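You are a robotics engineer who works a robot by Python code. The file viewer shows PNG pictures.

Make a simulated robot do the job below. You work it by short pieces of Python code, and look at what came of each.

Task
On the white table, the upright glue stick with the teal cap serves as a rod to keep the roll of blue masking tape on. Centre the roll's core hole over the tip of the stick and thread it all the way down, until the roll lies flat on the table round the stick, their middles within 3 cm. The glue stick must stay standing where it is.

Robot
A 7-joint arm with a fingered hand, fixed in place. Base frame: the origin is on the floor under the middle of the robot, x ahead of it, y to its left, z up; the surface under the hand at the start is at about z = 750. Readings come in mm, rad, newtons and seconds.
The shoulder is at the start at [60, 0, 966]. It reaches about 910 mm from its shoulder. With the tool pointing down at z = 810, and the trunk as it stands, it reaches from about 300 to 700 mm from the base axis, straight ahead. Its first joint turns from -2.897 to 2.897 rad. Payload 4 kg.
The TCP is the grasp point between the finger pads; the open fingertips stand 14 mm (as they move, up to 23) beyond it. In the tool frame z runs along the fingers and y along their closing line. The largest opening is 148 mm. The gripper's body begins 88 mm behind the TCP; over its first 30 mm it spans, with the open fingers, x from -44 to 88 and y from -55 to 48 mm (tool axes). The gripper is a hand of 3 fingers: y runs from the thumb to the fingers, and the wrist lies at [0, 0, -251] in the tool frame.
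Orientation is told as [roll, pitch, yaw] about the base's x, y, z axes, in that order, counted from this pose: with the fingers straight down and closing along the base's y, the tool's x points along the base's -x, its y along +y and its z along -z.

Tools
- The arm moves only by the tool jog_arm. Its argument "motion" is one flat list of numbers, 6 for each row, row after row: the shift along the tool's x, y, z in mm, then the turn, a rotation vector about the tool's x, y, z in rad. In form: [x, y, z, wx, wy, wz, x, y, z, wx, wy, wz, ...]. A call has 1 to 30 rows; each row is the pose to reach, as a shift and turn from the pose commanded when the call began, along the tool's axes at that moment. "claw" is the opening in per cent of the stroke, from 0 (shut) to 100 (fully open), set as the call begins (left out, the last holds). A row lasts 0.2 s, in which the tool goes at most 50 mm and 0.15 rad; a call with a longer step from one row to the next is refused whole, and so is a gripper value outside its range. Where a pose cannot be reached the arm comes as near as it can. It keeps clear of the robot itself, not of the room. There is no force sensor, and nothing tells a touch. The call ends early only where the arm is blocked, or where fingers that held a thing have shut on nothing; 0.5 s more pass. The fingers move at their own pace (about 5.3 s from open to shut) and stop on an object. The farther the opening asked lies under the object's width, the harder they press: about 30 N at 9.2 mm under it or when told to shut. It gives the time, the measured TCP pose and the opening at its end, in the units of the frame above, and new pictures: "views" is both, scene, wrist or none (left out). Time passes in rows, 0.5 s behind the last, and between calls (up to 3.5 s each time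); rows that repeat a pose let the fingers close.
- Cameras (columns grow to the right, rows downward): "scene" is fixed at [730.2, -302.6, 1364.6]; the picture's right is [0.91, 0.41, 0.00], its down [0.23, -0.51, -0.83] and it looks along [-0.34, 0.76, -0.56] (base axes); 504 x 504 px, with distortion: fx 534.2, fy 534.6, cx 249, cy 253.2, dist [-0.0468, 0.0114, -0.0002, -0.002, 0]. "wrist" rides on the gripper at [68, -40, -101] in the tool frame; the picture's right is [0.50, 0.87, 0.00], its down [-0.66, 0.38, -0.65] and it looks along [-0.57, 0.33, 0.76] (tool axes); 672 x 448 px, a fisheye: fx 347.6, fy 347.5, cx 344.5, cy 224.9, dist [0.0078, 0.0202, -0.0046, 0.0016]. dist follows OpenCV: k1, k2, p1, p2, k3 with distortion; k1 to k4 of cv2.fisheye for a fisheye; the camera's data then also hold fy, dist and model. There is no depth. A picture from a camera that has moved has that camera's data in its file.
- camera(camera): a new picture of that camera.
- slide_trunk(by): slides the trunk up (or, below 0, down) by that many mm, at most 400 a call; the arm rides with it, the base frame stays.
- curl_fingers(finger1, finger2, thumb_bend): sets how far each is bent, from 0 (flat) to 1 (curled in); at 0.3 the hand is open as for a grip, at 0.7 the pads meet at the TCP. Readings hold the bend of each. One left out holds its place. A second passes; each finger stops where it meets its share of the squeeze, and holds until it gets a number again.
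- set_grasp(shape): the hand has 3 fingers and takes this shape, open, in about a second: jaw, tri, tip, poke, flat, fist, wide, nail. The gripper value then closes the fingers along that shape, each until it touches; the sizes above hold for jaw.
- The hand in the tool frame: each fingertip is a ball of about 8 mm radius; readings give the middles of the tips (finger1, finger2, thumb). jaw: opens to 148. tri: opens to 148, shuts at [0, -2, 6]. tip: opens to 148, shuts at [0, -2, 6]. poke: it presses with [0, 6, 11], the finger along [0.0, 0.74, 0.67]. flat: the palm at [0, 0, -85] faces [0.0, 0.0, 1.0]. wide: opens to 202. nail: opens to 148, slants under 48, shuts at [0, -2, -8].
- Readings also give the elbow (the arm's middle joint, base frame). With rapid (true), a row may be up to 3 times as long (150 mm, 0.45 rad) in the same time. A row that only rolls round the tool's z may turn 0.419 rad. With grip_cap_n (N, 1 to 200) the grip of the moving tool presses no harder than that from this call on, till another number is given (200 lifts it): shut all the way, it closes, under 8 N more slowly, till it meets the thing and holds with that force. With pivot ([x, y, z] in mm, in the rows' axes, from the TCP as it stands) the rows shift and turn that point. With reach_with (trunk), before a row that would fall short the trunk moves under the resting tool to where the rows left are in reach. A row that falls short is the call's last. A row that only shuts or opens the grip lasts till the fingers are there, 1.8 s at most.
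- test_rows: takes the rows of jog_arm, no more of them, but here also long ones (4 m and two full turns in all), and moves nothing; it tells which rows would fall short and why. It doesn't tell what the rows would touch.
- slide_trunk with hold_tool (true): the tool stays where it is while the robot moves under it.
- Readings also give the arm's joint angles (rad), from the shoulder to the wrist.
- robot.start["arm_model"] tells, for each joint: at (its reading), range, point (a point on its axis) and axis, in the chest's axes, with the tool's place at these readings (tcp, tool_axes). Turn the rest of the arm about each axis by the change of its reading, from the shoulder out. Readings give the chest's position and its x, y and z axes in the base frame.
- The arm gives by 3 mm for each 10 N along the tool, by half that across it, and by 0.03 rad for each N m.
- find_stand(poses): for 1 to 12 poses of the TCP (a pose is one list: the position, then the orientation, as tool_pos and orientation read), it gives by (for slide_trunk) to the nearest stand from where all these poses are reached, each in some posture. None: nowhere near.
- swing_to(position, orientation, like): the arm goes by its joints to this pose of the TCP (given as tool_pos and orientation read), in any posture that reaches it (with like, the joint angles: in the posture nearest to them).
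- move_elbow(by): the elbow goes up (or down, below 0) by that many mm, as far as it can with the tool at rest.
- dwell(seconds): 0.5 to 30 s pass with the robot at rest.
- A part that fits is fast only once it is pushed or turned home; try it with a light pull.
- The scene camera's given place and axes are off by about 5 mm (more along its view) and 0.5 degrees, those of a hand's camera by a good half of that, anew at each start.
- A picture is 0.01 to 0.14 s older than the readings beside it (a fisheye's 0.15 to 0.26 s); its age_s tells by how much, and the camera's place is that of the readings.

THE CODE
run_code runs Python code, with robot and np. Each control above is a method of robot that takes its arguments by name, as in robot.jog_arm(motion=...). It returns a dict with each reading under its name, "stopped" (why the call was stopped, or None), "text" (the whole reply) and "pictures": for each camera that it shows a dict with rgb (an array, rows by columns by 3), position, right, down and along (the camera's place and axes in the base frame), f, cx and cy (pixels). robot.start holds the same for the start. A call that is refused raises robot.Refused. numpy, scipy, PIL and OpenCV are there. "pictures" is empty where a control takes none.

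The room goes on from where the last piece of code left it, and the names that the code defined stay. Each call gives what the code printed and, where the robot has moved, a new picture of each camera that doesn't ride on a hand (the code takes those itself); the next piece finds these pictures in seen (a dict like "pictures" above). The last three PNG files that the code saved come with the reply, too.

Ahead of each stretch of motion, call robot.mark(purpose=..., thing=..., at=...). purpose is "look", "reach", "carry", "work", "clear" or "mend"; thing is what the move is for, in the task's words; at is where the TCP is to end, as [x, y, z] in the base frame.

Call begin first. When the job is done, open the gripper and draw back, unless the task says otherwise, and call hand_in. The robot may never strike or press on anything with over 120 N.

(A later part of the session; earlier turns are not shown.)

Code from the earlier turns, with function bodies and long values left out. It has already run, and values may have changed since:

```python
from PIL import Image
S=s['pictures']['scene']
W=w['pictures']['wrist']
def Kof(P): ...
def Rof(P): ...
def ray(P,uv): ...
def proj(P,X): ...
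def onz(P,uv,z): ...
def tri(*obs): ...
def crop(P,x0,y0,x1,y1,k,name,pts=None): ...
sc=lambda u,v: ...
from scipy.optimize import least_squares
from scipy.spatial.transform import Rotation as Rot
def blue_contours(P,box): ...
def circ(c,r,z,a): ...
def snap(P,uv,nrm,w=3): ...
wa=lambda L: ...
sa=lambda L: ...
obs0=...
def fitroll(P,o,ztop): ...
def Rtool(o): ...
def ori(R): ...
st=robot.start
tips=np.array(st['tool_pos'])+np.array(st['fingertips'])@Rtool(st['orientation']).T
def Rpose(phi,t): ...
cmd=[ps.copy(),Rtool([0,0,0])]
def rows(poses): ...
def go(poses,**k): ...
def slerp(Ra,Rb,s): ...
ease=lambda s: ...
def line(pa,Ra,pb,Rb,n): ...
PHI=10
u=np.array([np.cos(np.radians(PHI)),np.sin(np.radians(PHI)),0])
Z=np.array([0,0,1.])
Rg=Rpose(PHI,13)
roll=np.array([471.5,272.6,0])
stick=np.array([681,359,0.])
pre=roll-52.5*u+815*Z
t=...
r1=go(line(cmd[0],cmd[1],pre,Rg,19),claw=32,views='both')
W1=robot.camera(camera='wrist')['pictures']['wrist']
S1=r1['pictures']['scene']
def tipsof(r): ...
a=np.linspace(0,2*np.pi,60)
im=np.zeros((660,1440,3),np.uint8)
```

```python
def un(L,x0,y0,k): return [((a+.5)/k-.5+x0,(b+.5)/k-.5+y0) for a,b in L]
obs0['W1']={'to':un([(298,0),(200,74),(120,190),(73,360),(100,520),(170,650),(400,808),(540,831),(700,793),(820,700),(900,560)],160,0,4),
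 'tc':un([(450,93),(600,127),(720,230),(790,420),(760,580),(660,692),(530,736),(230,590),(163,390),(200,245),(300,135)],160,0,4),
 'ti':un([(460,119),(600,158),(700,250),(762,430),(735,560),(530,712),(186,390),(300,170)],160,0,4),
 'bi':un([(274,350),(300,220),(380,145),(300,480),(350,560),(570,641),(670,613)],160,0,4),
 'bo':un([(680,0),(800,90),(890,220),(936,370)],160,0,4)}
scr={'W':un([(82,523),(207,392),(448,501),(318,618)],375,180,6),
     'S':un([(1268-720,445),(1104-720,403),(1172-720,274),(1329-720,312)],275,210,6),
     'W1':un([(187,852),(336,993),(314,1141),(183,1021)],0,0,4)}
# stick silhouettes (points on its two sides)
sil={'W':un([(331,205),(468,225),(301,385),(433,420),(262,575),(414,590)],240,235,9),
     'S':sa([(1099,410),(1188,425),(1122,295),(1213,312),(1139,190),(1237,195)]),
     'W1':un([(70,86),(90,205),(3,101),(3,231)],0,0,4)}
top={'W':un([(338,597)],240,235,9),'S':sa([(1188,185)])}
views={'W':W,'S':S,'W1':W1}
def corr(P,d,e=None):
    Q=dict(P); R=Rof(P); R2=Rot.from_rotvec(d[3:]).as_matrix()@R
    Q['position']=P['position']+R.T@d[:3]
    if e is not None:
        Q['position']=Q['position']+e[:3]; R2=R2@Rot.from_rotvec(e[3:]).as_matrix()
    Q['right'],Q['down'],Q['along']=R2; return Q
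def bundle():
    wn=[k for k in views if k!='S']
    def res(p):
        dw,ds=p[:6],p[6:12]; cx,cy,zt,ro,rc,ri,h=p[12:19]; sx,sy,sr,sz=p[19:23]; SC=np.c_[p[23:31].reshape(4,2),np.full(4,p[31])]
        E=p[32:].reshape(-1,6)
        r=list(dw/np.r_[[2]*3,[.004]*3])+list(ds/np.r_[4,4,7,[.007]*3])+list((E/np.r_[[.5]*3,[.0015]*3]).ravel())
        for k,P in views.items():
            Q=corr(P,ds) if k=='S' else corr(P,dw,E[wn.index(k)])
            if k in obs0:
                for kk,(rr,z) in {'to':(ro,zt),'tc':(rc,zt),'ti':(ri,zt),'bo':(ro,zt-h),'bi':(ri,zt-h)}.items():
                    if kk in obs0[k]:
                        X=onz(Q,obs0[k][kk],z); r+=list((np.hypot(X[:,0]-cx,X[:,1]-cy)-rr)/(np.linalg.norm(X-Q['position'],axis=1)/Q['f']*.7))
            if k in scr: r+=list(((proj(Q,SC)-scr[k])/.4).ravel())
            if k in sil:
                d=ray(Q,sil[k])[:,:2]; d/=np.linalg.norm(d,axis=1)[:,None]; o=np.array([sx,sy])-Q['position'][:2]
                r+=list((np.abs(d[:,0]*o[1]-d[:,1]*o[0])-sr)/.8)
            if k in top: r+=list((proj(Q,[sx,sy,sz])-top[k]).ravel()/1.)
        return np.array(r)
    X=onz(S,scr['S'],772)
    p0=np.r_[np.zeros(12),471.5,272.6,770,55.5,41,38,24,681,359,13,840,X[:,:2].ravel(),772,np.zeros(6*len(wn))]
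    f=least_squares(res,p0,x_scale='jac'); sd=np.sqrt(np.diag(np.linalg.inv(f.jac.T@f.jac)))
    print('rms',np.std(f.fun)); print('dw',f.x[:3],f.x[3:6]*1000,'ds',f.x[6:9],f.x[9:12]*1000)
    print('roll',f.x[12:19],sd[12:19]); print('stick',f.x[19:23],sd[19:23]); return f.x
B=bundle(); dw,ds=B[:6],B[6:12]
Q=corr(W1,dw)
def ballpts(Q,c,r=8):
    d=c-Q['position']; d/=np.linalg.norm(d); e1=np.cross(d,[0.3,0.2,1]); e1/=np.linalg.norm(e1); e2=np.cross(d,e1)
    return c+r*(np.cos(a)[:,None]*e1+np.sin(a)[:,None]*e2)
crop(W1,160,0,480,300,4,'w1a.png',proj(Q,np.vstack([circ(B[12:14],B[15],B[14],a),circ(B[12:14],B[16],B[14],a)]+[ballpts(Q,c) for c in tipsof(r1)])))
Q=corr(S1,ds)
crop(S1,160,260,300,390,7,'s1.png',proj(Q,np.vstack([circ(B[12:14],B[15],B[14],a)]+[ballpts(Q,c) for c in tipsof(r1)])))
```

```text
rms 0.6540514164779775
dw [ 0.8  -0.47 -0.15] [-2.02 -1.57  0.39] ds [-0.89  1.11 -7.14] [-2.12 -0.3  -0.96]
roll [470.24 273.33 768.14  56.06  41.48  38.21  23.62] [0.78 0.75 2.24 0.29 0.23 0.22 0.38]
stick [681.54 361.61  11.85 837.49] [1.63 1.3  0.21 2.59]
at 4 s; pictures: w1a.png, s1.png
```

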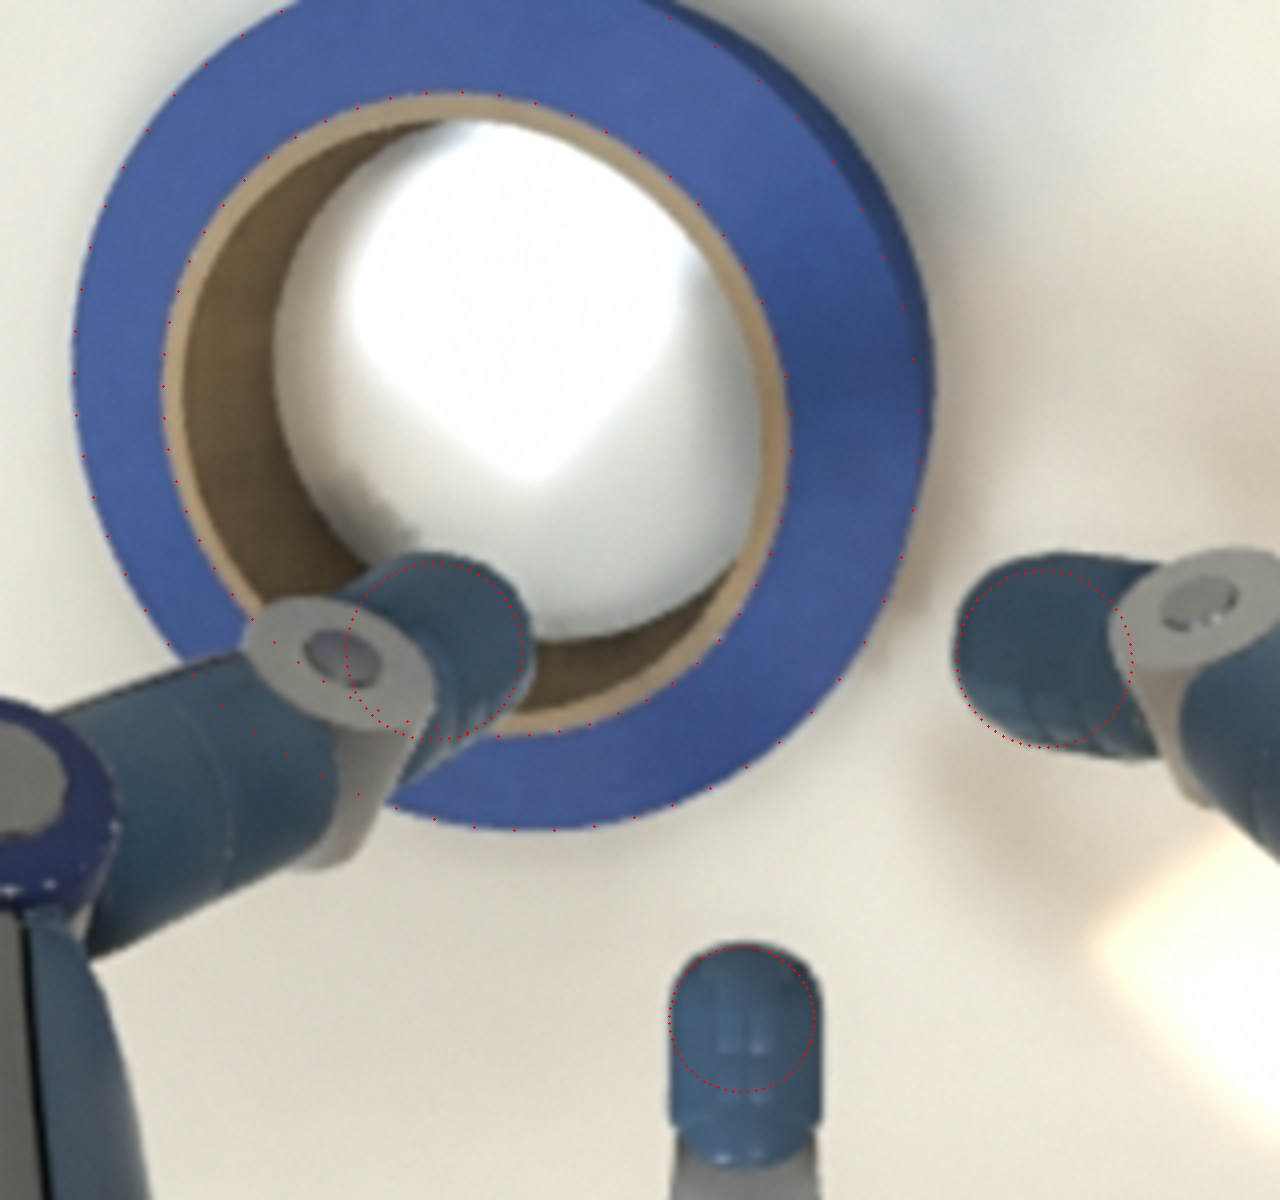

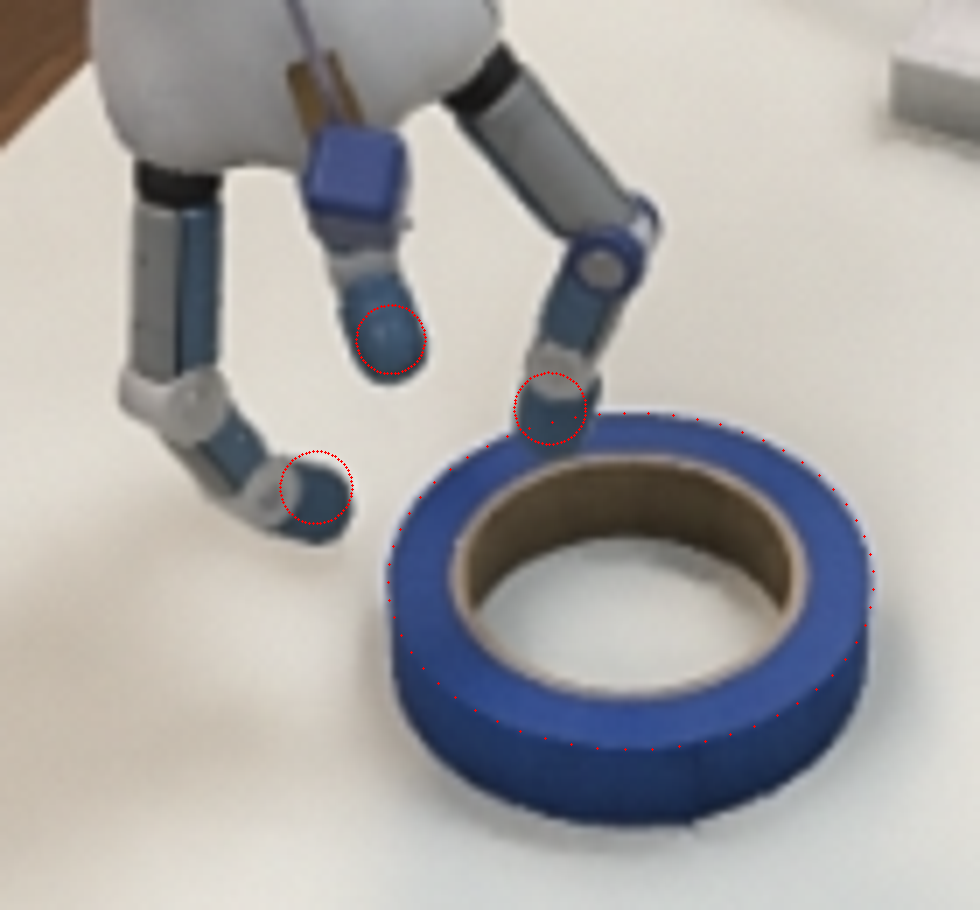

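```python
def distal(r,ang):
    T=np.array(r['fingertips']); e=T.copy(); e[:,2]=0; e/=np.linalg.norm(e,axis=1)[:,None]
    return (e*np.sin(ang)+np.array([0,0,np.cos(ang)]))@Rtool(r['orientation']).T
tipobs={'S':[(tipsof(r1),distal(r1,-.7),un([(314,505),(390,347),(553,420)],160,260,7)),(tips[1:],distal(st,.17)[1:],un([(942,760),(419,928)],90,60,6))],
        'W1':[(tipsof(r1),distal(r1,-.7),un([(1048,650),(746,1017),(440,647)],160,0,4))]}
def bundle():
    wn=[k for k in views if k!='S']
    def res(p):
        dw,ds=p[:6],p[6:12]; cx,cy,zt,ro,rc,ri,h=p[12:19]; sx,sy,sr,sz=p[19:23]; SC=np.c_[p[23:31].reshape(4,2),np.full(4,p[31])]
        ext=p[32]; E=p[33:].reshape(-1,6)
        r=[ext/1.]+list(dw/np.r_[[2]*3,[.004]*3])+list(ds/np.r_[4,4,7,[.007]*3])+list((E/np.r_[[.5]*3,[.0015]*3]).ravel())
        for k,P in views.items():
            Q=corr(P,ds) if k=='S' else corr(P,dw,E[wn.index(k)])
            if k in obs0:
                for kk,(rr,z) in {'to':(ro,zt),'tc':(rc,zt),'ti':(ri,zt),'bo':(ro,zt-h),'bi':(ri,zt-h)}.items():
                    if kk in obs0[k]:
                        X=onz(Q,obs0[k][kk],z); r+=list((np.hypot(X[:,0]-cx,X[:,1]-cy)-rr)/(np.linalg.norm(X-Q['position'],axis=1)/Q['f']*.7))
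            if k in scr: r+=list(((proj(Q,SC)-scr[k])/.4).ravel())
            if k in sil:
                d=ray(Q,sil[k])[:,:2]; d/=np.linalg.norm(d,axis=1)[:,None]; o=np.array([sx,sy])-Q['position'][:2]
                r+=list((np.abs(d[:,0]*o[1]-d[:,1]*o[0])-sr)/.8)
            if k in top: r+=list((proj(Q,[sx,sy,sz])-top[k]).ravel()/1.)
            for X,D,uv in tipobs.get(k,[]): r+=list((proj(Q,X+ext*D)-uv).ravel()/(.6 if k=='S' else 2))
        return np.array(r)
    X=onz(S,scr['S'],772)
    p0=np.r_[np.zeros(12),471.5,272.6,770,55.5,41,38,24,681,359,13,840,X[:,:2].ravel(),772,0,np.zeros(6*len(wn))]
    f=least_squares(res,p0,x_scale='jac'); sd=np.sqrt(np.diag(np.linalg.inv(f.jac.T@f.jac)))
    print('rms',np.std(f.fun),'ext',f.x[32]); print('dw',f.x[:3],f.x[3:6]*1000,'ds',f.x[6:9],f.x[9:12]*1000)
    print('roll',f.x[12:19],sd[12:19]); print('stick',f.x[19:23],sd[19:23]); return f.x
B=bundle(); dw,ds=B[:6],B[6:12]
# new grasp: thumb + finger2 inside the hole, finger1 outside on the near side
def Rpinch(phi,t):
    # finger1 direction (tool 30 deg) takes the part of +y
    return Rpose(phi,t)@Rot.from_rotvec([0,0,np.radians(60)]).as_matrix()
def tipsT(r1_,r2_,rt): return np.array([[.866*r1_,.5*r1_,6],[-.866*r2_,.5*r2_,6],[0,-rt,6]])
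PHI=35; u=np.array([np.cos(np.radians(PHI)),np.sin(np.radians(PHI)),0]); v=np.array([-u[1],u[0],0])
Rg=Rpinch(PHI,12); print(ori(Rg))
T=tipsT(31,17,17)@Rg.T; print(np.c_[T@u,T@v,T[:,2]])
T=tipsT(42,17,17)@Rg.T; print(np.c_[T@u,T@v,T[:,2]])
roll=np.r_[B[12:14],0]; stick=np.r_[B[19:21],0]
print(robot.test_rows(motion=rows([(roll-35*u+771*Z,Rg),(roll-35*u+880*Z,Rg),(stick-38*u+880*Z,Rg),(stick-38*u+771*Z,Rg),(stick-30*u+885*Z,Rg)]))['text'])
```

```text
rms 0.6844979488448819 ext -0.7139869859147329
dw [ 0.42  0.87 -3.29] [-0.05 -1.21  0.84] ds [ -1.95  -4.3  -11.71] [ 0.18 -1.01  0.45]
roll [470.34 272.84 771.97  56.02  41.47  38.2   23.61] [0.39 0.57 1.07 0.23 0.18 0.18 0.37]
stick [681.98 361.37  11.87 841.7 ] [0.9  1.12 0.2  1.83]
[-0.11 -0.18  1.14]
[[-29.07   0.   -12.31]
 [  9.56  14.72  -4.1 ]
 [  9.56 -14.72  -4.1 ]]
[[-39.83   0.   -14.6 ]
 [  9.56  14.72  -4.1 ]
 [  9.56 -14.72  -4.1 ]]
every row is in reach
fingertips at the last pose, as now bent (base frame): [[634.0, 327.0, 873.0], [656.0, 375.0, 883.0], [688.0, 330.0, 883.0]]
at 4 s; pictures: scene
```

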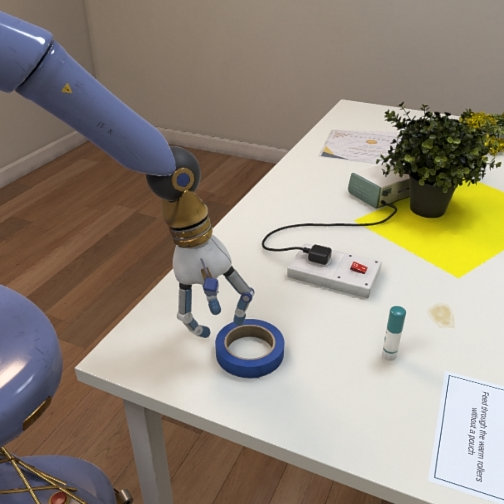

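```python
Rg=Rpinch(PHI,11)
g=roll-31.5*u+771.5*Z
t=robot.test_rows(motion=rows([(g,Rg),(g+108*Z,Rg),(stick-38*u+880*Z,Rg),(stick-38*u+771*Z,Rg),(stick-33*u+880*Z,Rg)]))['text'];print(t)
assert 'every row is in reach' in t
robot.mark(purpose='reach',thing='roll of blue masking tape',at=[float(x) for x in g])
r2=robot.curl_fingers(finger1=0.527,finger2=0.651,thumb_bend=0.651); print(r2['text'])
T=np.array(r2['fingertips'])@Rg.T; print(np.c_[T@u,T@v,T[:,2]])
```

```text
every row is in reach
fingertips at the last pose, as now bent (base frame): [[631.0, 325.0, 868.0], [653.0, 373.0, 877.0], [685.0, 328.0, 877.0]]
time: 5.1
tool_pos: [420.5, 262.5, 814.6]
orientation: [-0.226, 0.0, 1.742]
finger_gap: 37.8
shape: fingers
bend: [0.52, 0.65, 0.65]
fingertips: [[36.4, 20.2, 5.4], [-15.0, 7.6, 6.3], [0.4, -17.3, 5.8]]
joint angles: [-0.55, 0.351, 0.164, 2.042, -0.314, 0.578, -2.365]
elbow: [184.1, 84.3, 1268.2]
trunk travel left (down, up): [-401.0, 189.0]
chest position: [-0.4, -0.4, 966.3]
chest axes: [[1.0, 0.0, 0.0], [0.0, 1.0, -0.0001], [0.0, 0.0001, 1.0]]
[[-39.83  -0.71 -13.24]
 [ 10.22  14.08  -4.43]
 [  9.26 -15.18  -4.11]]
at 5 s; pictures: scene
```

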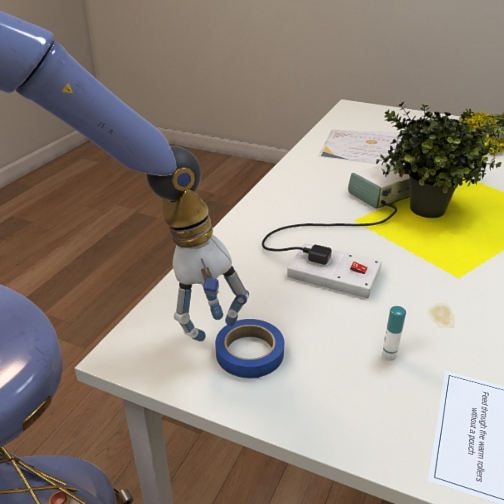

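```python
p0,Ra=cmd[0].copy(),cmd[1].copy(); N=14; P=[]
for i in range(1,N+1):
    s=ease(min(1,i/7)); p=p0+(g-p0)*s
    p[2]=p0[2]+(g[2]-p0[2])*ease((i/N)**1.6)
    P.append((p,slerp(Ra,Rg,s)))
print(np.array([p for p,_ in P]))
r3=go(P,grip_cap_n=16,views='both')
W3=robot.camera(camera='wrist')['pictures']['wrist']; S3=r3['pictures']['scene']
T=tipsof(r3)-roll; print(np.c_[T@u,T@v,T[:,2],np.hypot(T[:,0],T[:,1])])
Q=corr(W3,dw)
crop(W3,0,0,672,448,2,'w3.png',proj(Q,np.r_[circ(roll,56,772,a),circ(roll,41.5,772,a)]))
crop(S3,160,260,320,400,6,'s3.png')
```

```text
[[421.17 263.   814.97]
 [424.7  261.76 814.75]
 [429.53 260.05 814.11]
 [434.8  258.2  812.84]
 [439.63 256.5  810.78]
 [443.17 255.25 807.82]
 [444.54 254.77 803.92]
 [444.54 254.77 799.16]
 [444.54 254.77 793.7 ]
 [444.54 254.77 787.84]
 [444.54 254.77 782.02]
 [444.54 254.77 776.83]
 [444.54 254.77 773.01]
 [444.54 254.77 771.5 ]]
time: 8.4
tool_pos: [444.5, 255.6, 772.4]
orientation: [-0.099, -0.162, 1.142]
finger_gap: 36.8
shape: fingers
bend: [0.52, 0.65, 0.65]
fingertips: [[35.2, 21.7, 6.5], [-15.0, 7.6, 6.3], [0.4, -17.3, 5.8]]
joint angles: [-0.52, 0.469, 0.073, 2.005, -0.063, 0.478, -2.07]
elbow: [220.5, 94.8, 1250.2]
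joints allow a turn about the tool's z of: [6.109, -1.745]
trunk travel left (down, up): [-401.0, 189.0]
chest position: [-0.5, -0.5, 965.9]
chest axes: [[1.0, 0.0, 0.0002], [0.0, 1.0, 0.0], [-0.0002, 0.0, 1.0]]
[[-70.42   1.87 758.22  70.45]
 [-20.83  14.76 767.89  25.53]
 [-21.82 -14.5  768.33  26.2 ]]
at 8 s; pictures: scene, w3.png, s3.png
```

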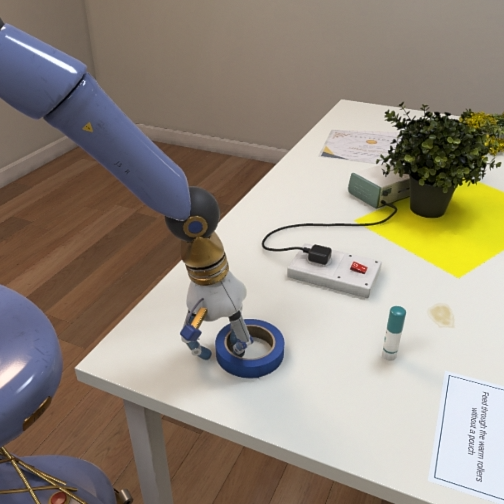

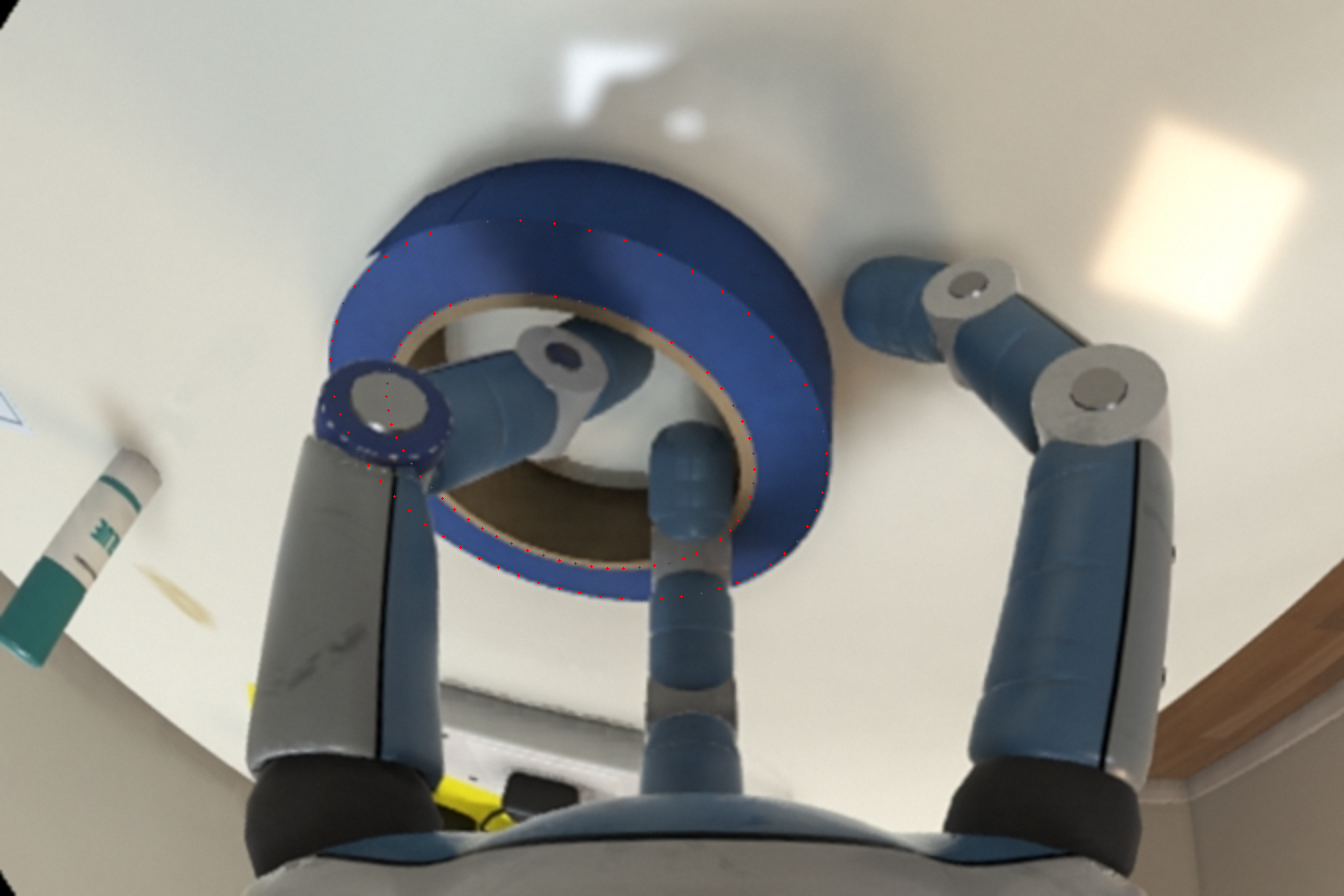

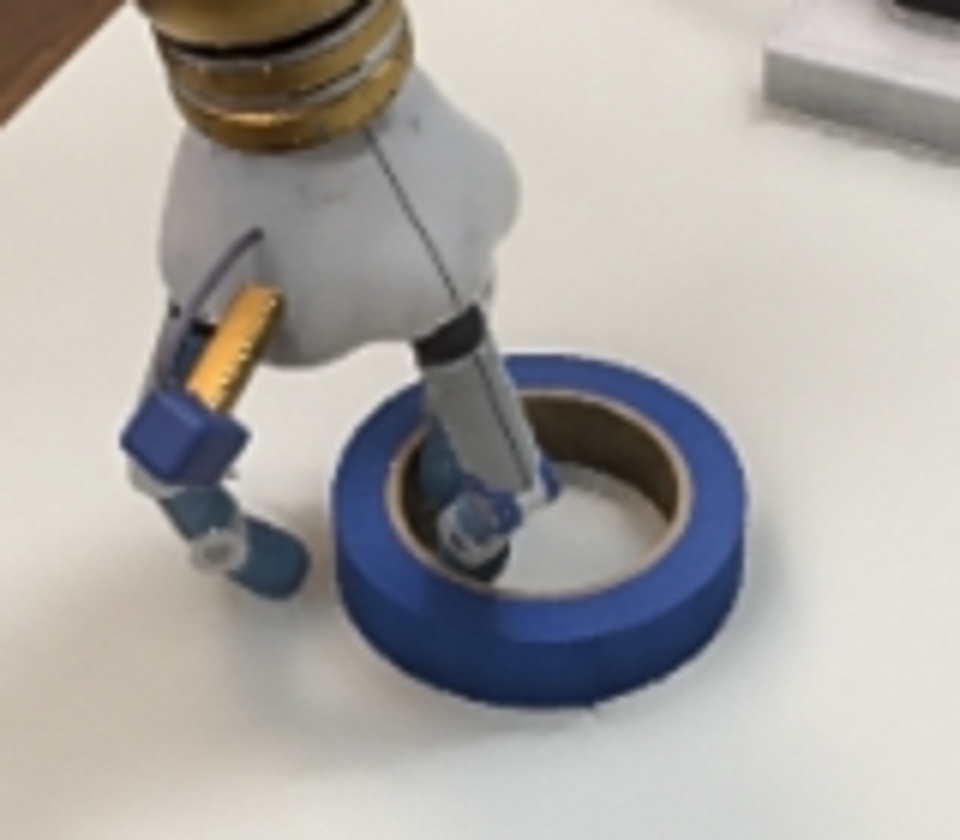

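```python
r4=robot.curl_fingers(finger1=0.635); print(r4['text'])
W4=robot.camera(camera='wrist')['pictures']['wrist']; S4=robot.camera(camera='scene')['pictures']['scene']
T=tipsof(r4)-roll; print(np.c_[T@u,T@v,T[:,2],np.hypot(T[:,0],T[:,1])])
Q=corr(W4,dw)
crop(W4,0,0,672,448,2,'w4.png',proj(Q,np.r_[circ(roll,56,772,a),circ(roll,41.5,772,a)]))
crop(S4,160,260,320,400,6,'s4.png',proj(corr(S4,ds),circ(roll,56,772,a)))
```

```text
time: 9.7
tool_pos: [444.5, 253.3, 772.6]
orientation: [-0.097, -0.16, 1.142]
finger_gap: 25.4
shape: fingers
bend: [0.58, 0.65, 0.65]
fingertips: [[24.7, 14.5, 9.5], [-15.2, 7.9, 5.5], [0.4, -17.3, 5.8]]
joint angles: [-0.52, 0.468, 0.073, 2.004, -0.063, 0.483, -2.07]
elbow: [220.5, 94.8, 1250.2]
trunk travel left (down, up): [-401.0, 189.0]
chest position: [-0.7, -0.6, 965.8]
chest axes: [[1.0, 0.0, 0.0003], [0.0, 1.0, 0.0001], [-0.0003, -0.0001, 1.0]]
[[-58.75  -1.01 757.94  58.76]
 [-22.29  13.24 768.86  25.93]
 [-23.15 -16.38 768.49  28.36]]
at 10 s; pictures: scene, w4.png, s4.png
```

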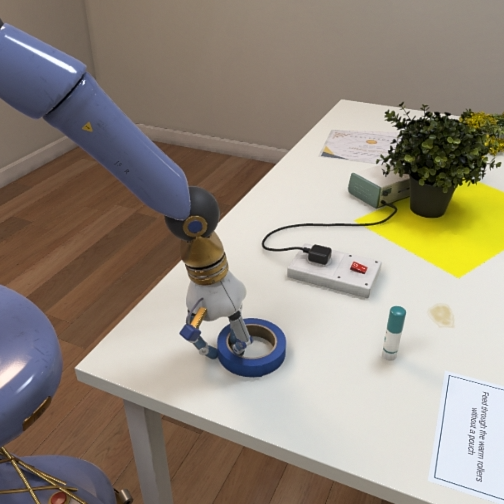

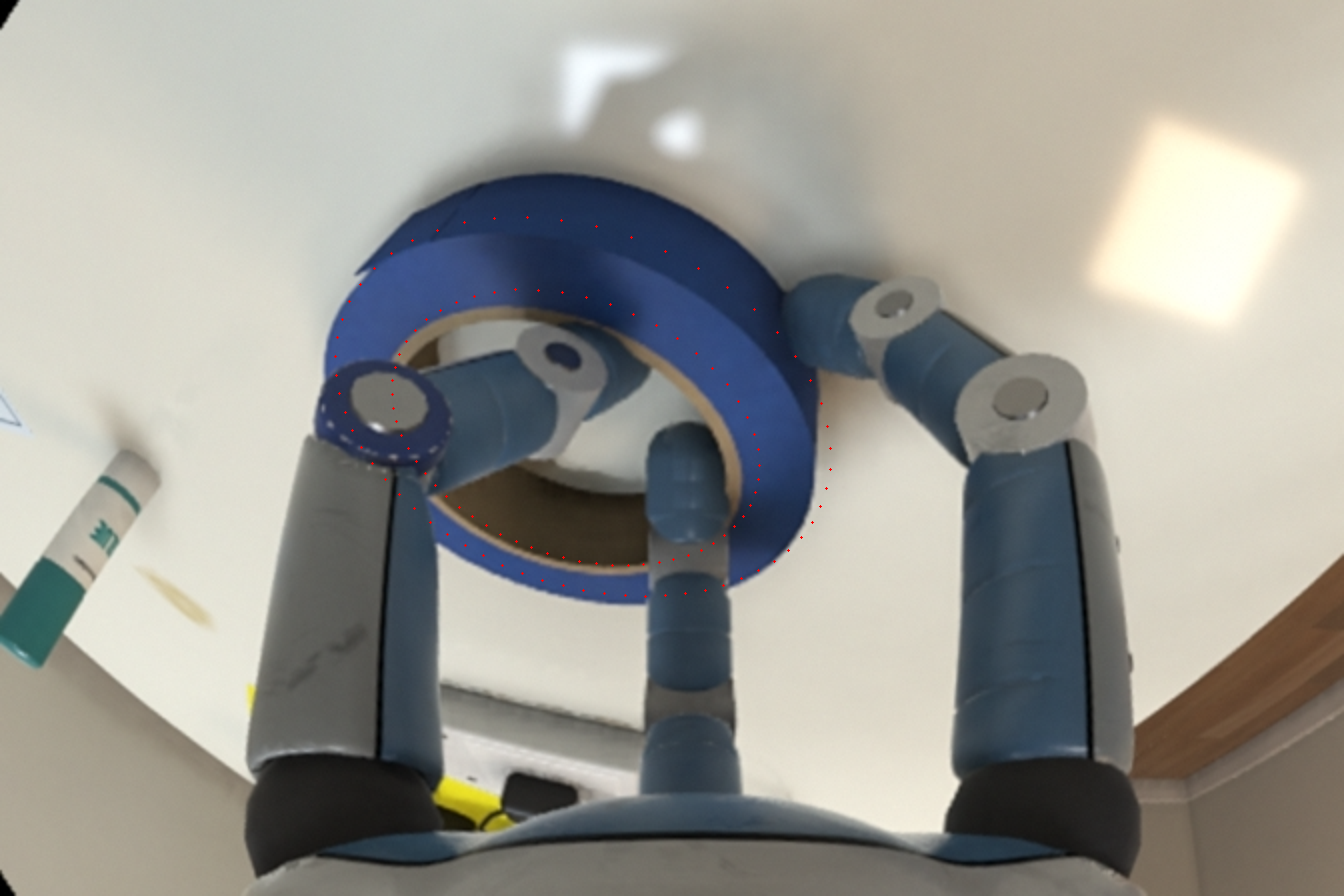

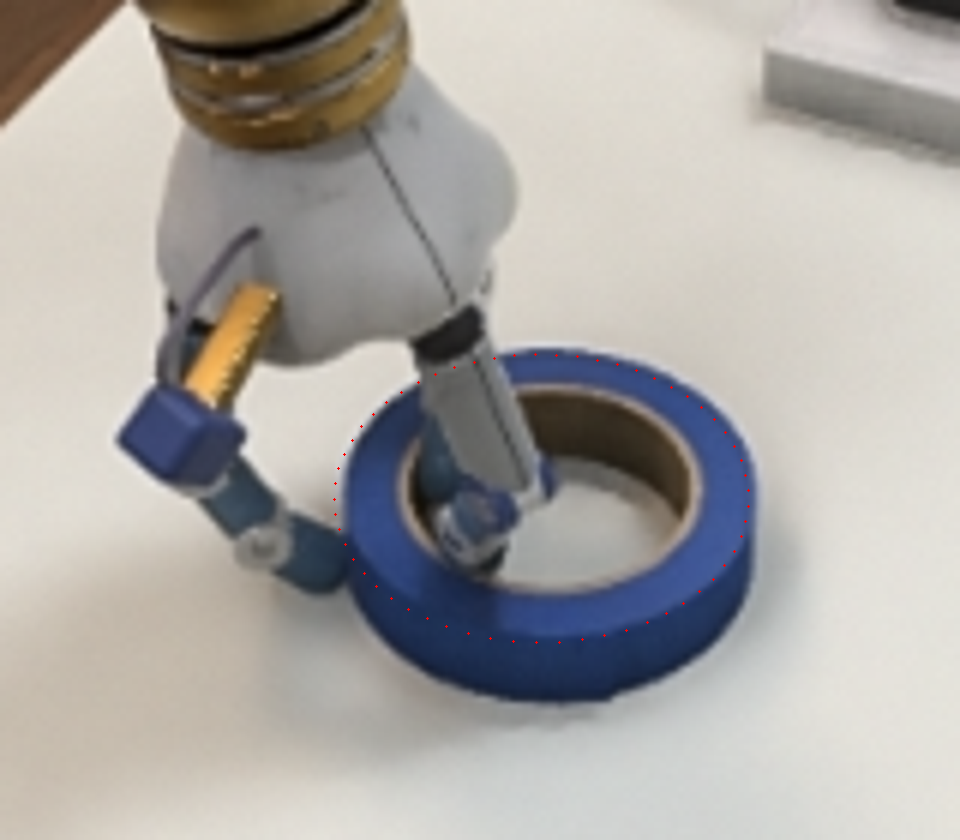

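```python
robot.mark(purpose='carry',thing='roll of blue masking tape',at=[float(x) for x in stick-38*u+772*Z])
r5=go(line(cmd[0],Rg,cmd[0]+35*Z,Rg,6),views='both')
W5=robot.camera(camera='wrist')['pictures']['wrist']; S5=robot.camera(camera='scene')['pictures']['scene']
crop(W5,0,0,672,448,2,'w5.png')
crop(S5,160,240,320,400,6,'s5.png',proj(corr(S5,ds),circ(roll+3.5*u,56,807,a)))
```

```text
time: 11.4
tool_pos: [446.0, 253.3, 806.8]
orientation: [-0.099, -0.164, 1.142]
finger_gap: 25.7
shape: fingers
bend: [0.58, 0.65, 0.65]
fingertips: [[23.7, 13.7, 11.2], [-14.5, 7.9, 5.9], [0.1, -18.3, 5.9]]
joint angles: [-0.504, 0.4, 0.089, 1.981, -0.056, 0.569, -2.077]
elbow: [203.7, 82.3, 1259.5]
joints allow a turn about the tool's z of: [6.109, -1.745]
trunk travel left (down, up): [-401.0, 189.0]
chest position: [-0.3, -0.3, 965.8]
chest axes: [[1.0, 0.0, -0.0001], [0.0, 1.0, -0.0002], [0.0001, 0.0002, 1.0]]
at 11 s; pictures: scene, w5.png, s5.png
```

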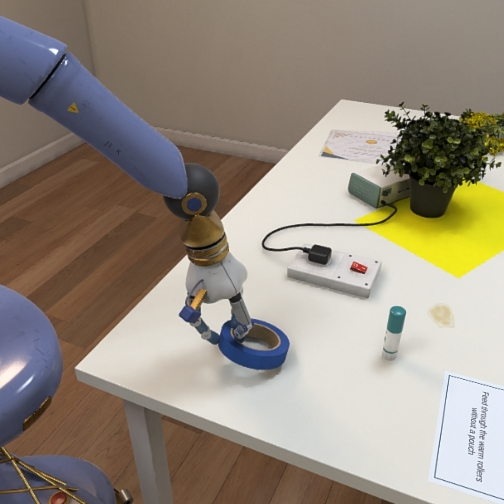

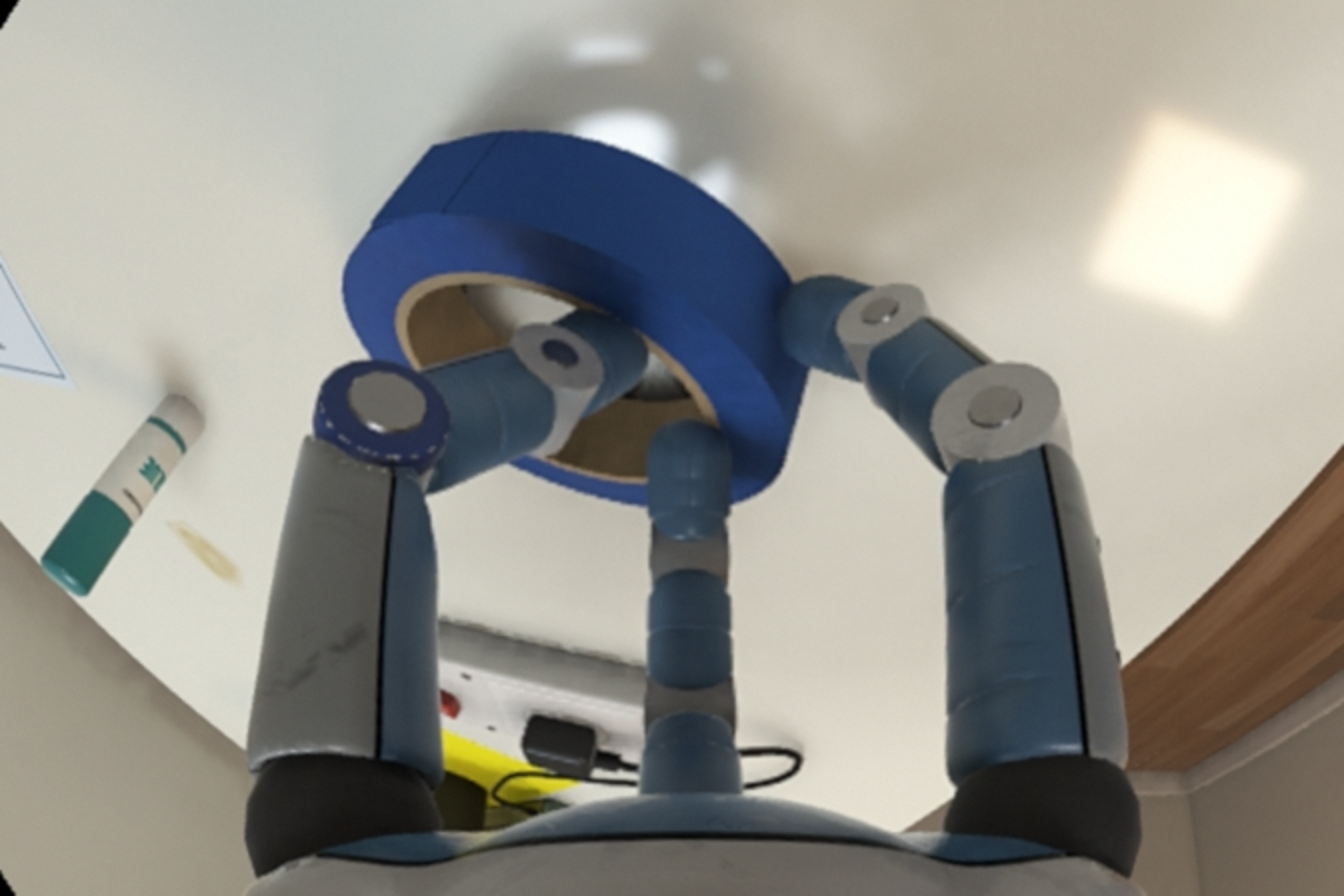

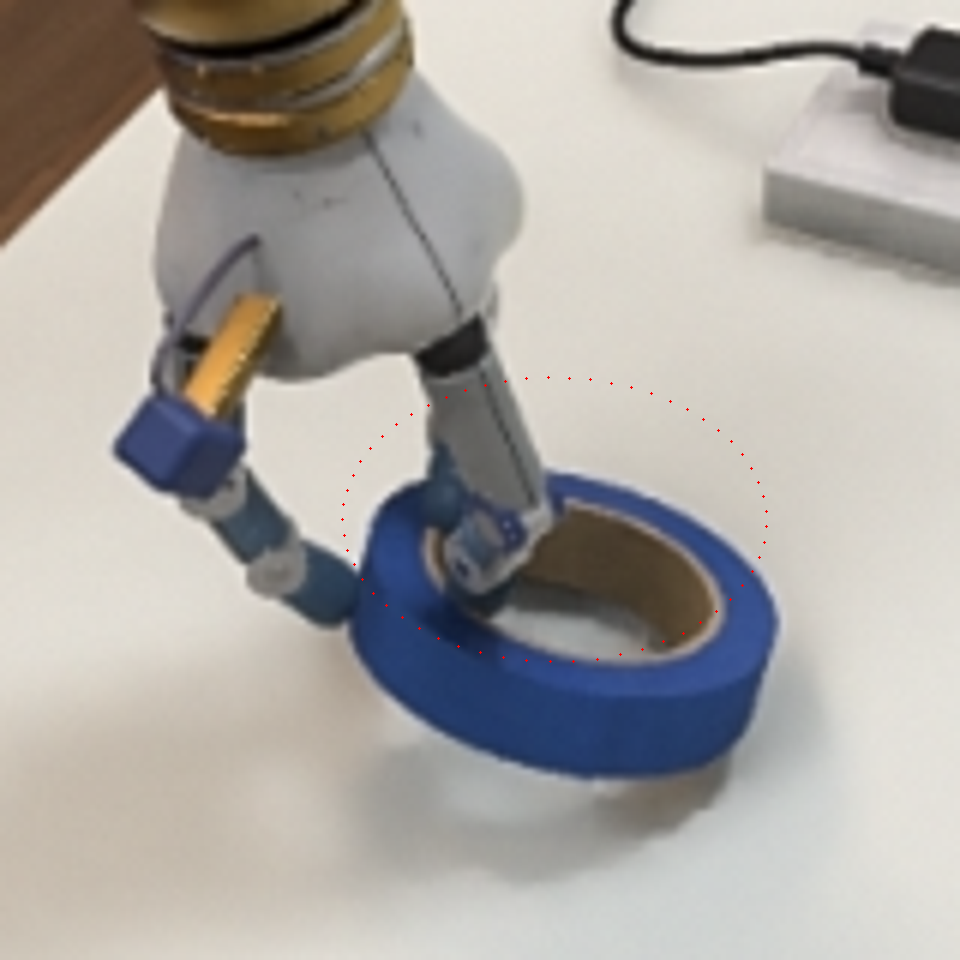

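```python
RO,RC,RI,H=56.0,41.5,38.2,23.8
def fitpose(obs,c0):
    def res(p):
        n=np.array([p[3],p[4],1.]); n/=np.linalg.norm(n); r=[]
        for Q,o in obs:
            for k,(rr,dz) in {'to':(RO,0),'tc':(RC,0),'ti':(RI,0),'bo':(RO,-H),'bi':(RI,-H)}.items():
                if k in o:
                    c=p[:3]+dz*n; e1=np.cross(n,[1,0,0]); e1/=np.linalg.norm(e1); e2=np.cross(n,e1)
                    aa=np.linspace(0,2*np.pi,361); C=proj(Q,c+rr*(np.cos(aa)[:,None]*e1+np.sin(aa)[:,None]*e2))
                    for q in np.array(o[k]):
                        i=np.linalg.norm((C[:-1]+C[1:])/2-q,axis=1).argmin(); t_=C[i+1]-C[i]; t_/=np.linalg.norm(t_); d=q-C[i]
                        r.append(t_[0]*d[1]-t_[1]*d[0])
        return r
    f=least_squares(res,np.r_[c0,0,0],x_scale=[1,1,1,.02,.02],loss='soft_l1'); n=np.r_[f.x[3:],1]; n/=np.linalg.norm(n)
    print('top centre',f.x[:3],'tilt deg (u,v)',np.degrees([n@u,n@v]),'rms',np.std(f.fun)); return f.x[:3],n
def ring(c,n,r):
    e1=np.cross(n,[1,0,0]); e1/=np.linalg.norm(e1); e2=np.cross(n,e1); return c+r*(np.cos(a)[:,None]*e1+np.sin(a)[:,None]*e2)
def intips(r,c,n):
    T=tipsof(r)-c; h=T@n; print('tips: radius',np.linalg.norm(T-h[:,None]*n,axis=1),'below top',-h)
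oW={'tc':un([(470,271),(420,283),(395,325),(550,288),(700,385),(630,480),(570,467)],0,0,2),'to':un([(343,285),(440,211),(365,345),(630,503),(560,487),(550,233)],0,0,2),'bo':un([(520,130),(620,148),(720,205)],0,0,2)}
oS={'tc':un([(600,504),(680,545),(726,610),(690,655),(620,663),(540,645),(421,550)],160,240,6),'to':un([(580,472),(680,508),(750,565),(779,620),(650,696)],160,240,6),'bo':un([(620,779),(500,755),(400,697),(700,765)],160,240,6)}
c5,n5=fitpose([(corr(W5,dw),oW),(corr(S5,ds),oS)],[473,274,790]); intips(r5,c5,n5)
print('lowest',ring(c5-H*n5,n5,RO)[:,2].min())
print(r5.keys())
```

```text
top centre [480.17 272.84 789.66] tilt deg (u,v) [15.65  8.93] rms 0.781617222239079
tips: radius [62.02 36.17 34.21] below top [16.01 -6.95 -2.56]
lowest 749.4536422837326
dict_keys(['stopped', 'text', 'time', 'tool_pos', 'orientation', 'finger_gap', 'shape', 'bend', 'fingertips', 'joint angles', 'elbow', "joints allow a turn about the tool's z of", 'trunk travel left (down, up)', 'chest position', 'chest axes', 'pictures'])
at 11 s; pictures: none, as the robot has not moved
```

```python
p=cmd[0].copy(); p[2]=777
robot.mark(purpose='mend',thing='roll of blue masking tape',at=[float(x) for x in p])
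r6=go(line(cmd[0],Rg,p,Rg,6),views='both')
W6=robot.camera(camera='wrist')['pictures']['wrist']; S6=robot.camera(camera='scene')['pictures']['scene']
crop(W6,0,0,672,448,2,'w6.png')
crop(S6,160,240,320,400,6,'s6.png')
```

```text
time: 13.0
tool_pos: [444.8, 256.3, 784.9]
orientation: [-0.096, -0.181, 1.143]
finger_gap: 20.6
shape: fingers
bend: [0.61, 0.68, 0.65]
fingertips: [[18.6, 11.2, 10.3], [-12.6, 6.8, 2.5], [0.1, -18.3, 5.9]]
joint angles: [-0.496, 0.442, 0.099, 2.007, -0.058, 0.494, -2.075]
elbow: [213.7, 86.8, 1253.3]
joints allow a turn about the tool's z of: [6.109, -1.745]
trunk travel left (down, up): [-401.0, 189.0]
chest position: [0.2, 0.6, 965.9]
chest axes: [[1.0, 0.0002, 0.0012], [-0.0002, 1.0, 0.0002], [-0.0012, -0.0002, 1.0]]
at 13 s; pictures: scene, w6.png, s6.png
```

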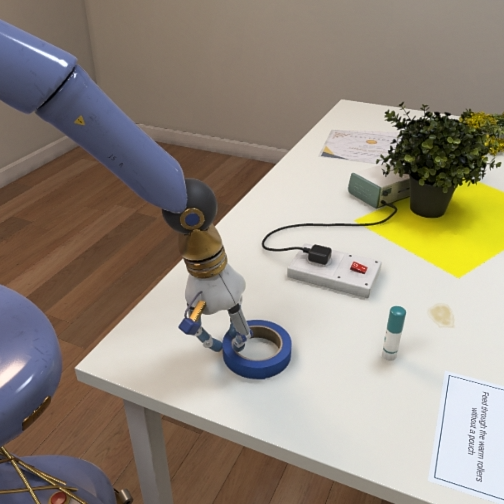

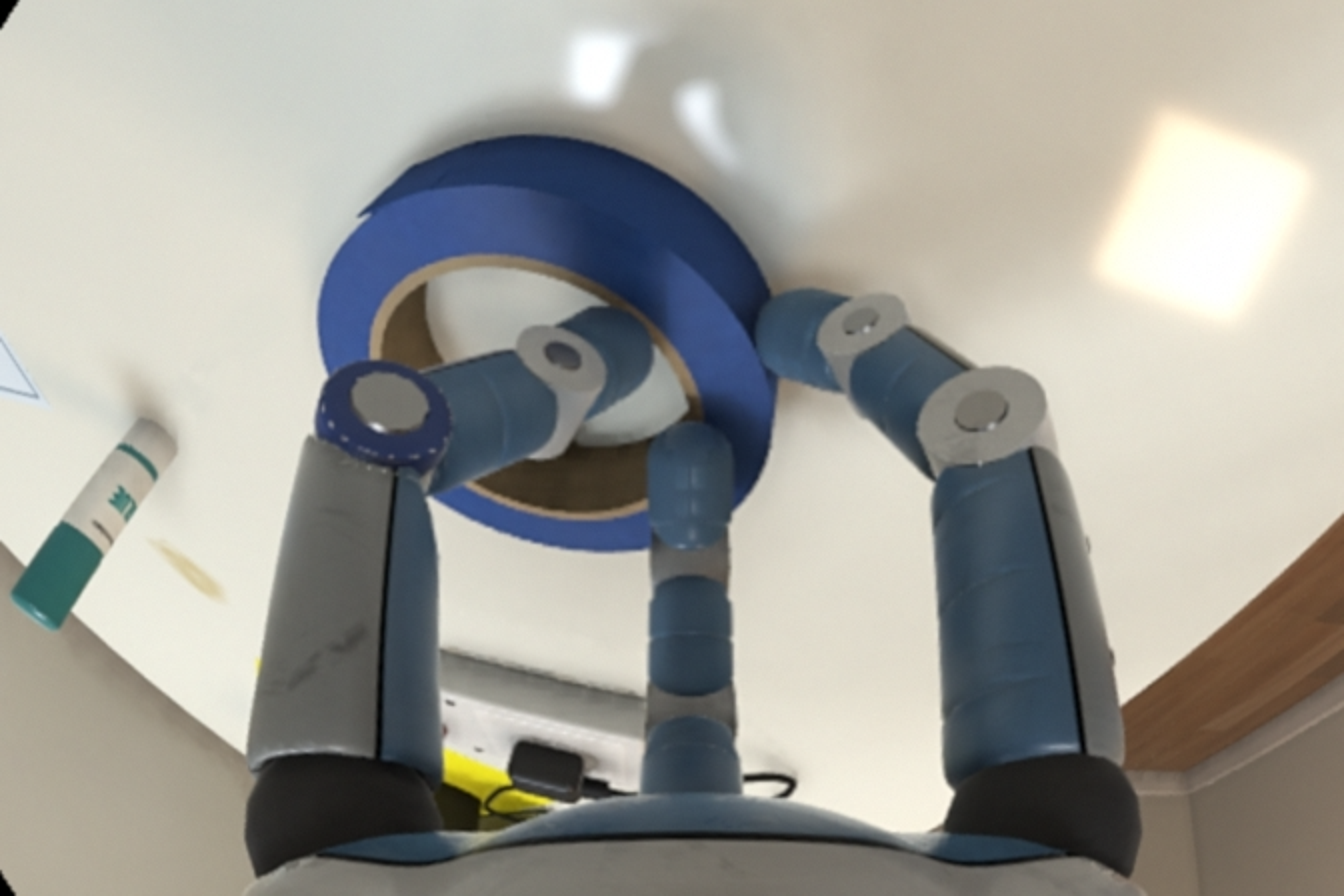

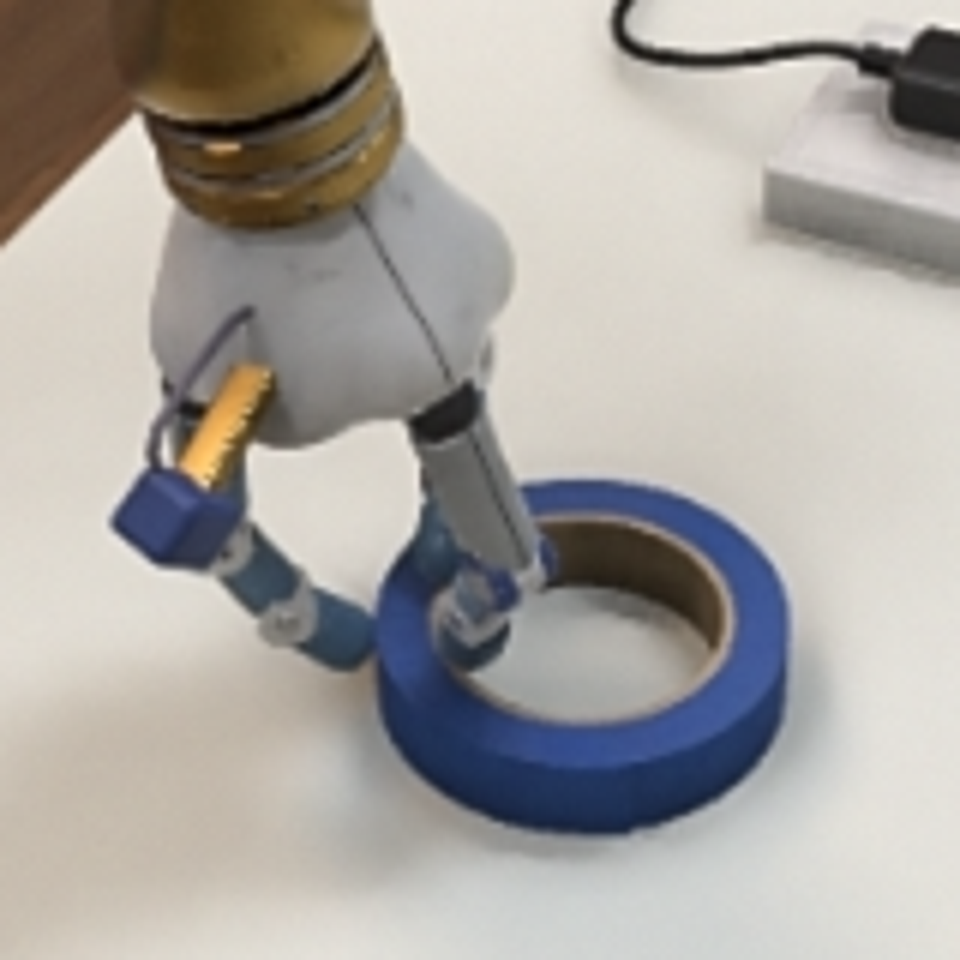

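```python
oW={'tc':un([(480,254),(410,272),(369,345),(560,268),(680,362),(590,521),(510,507)],0,0,2),'to':un([(318,320),(345,240),(500,184),(600,551),(500,531),(600,199)],0,0,2),'bo':un([(530,134),(640,157),(720,215)],0,0,2),'bi':un([(426,305),(440,355),(610,446)],0,0,2)}
oS={'tc':un([(590,511),(680,539),(736,615),(690,694),(590,725),(490,700)],160,240,6),'to':un([(590,478),(700,506),(770,565),(791,630),(590,766),(378,620)],160,240,6),'bo':un([(590,833),(470,803),(720,796)],160,240,6)}
c6,n6=fitpose([(corr(W6,dw),oW),(corr(S6,ds),oS)],[480,274,772]); intips(r6,c6,n6)
fitpose([(corr(W6,dw),oW)],[480,274,772]);fitpose([(corr(S6,ds),oS)],[480,274,772])
print(tipsof(r6)); print(fitroll(corr(S6,ds),oS,772)); print(fitroll(corr(W6,dw),oW,772))
Q=corr(S6,ds)
crop(S6,190,300,300,390,9,'s6.png',proj(Q,np.vstack([ring(c6,n6,RO)]+[ballpts(Q,c) for c in tipsof(r6)])))
Q=corr(W6,dw)
crop(W6,240,110,470,300,5,'w6.png',proj(Q,np.vstack([ring(c6,n6,RO),ring(c6,n6,RI)]+[ballpts(Q,c) for c in tipsof(r6)])))
```

```text
top centre [481.3  275.28 773.16] tilt deg (u,v) [ 1.11 -0.24] rms 1.142919738201565
tips: radius [60.17 37.53 32.56] below top [  3.93 -10.21  -7.12]
top centre [481.04 275.09 773.46] tilt deg (u,v) [ 1.14 -0.1 ] rms 1.508344740378034
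top centre [480.85 277.84 770.46] tilt deg (u,v) [ 1.45 -0.31] rms 0.21105100112091968
[[428.81 245.72 770.41]
 [444.24 270.8  784.08]
 [462.16 249.09 780.83]]
(array([481.54, 276.29,  55.56,  41.07,  39.05,  24.45]), np.float64(0.4620232794422676))
(array([481.78, 276.46,  56.61,  41.45,  37.93,  24.35]), np.float64(0.5917653715930218))
at 13 s; pictures: s6.png, w6.png
```

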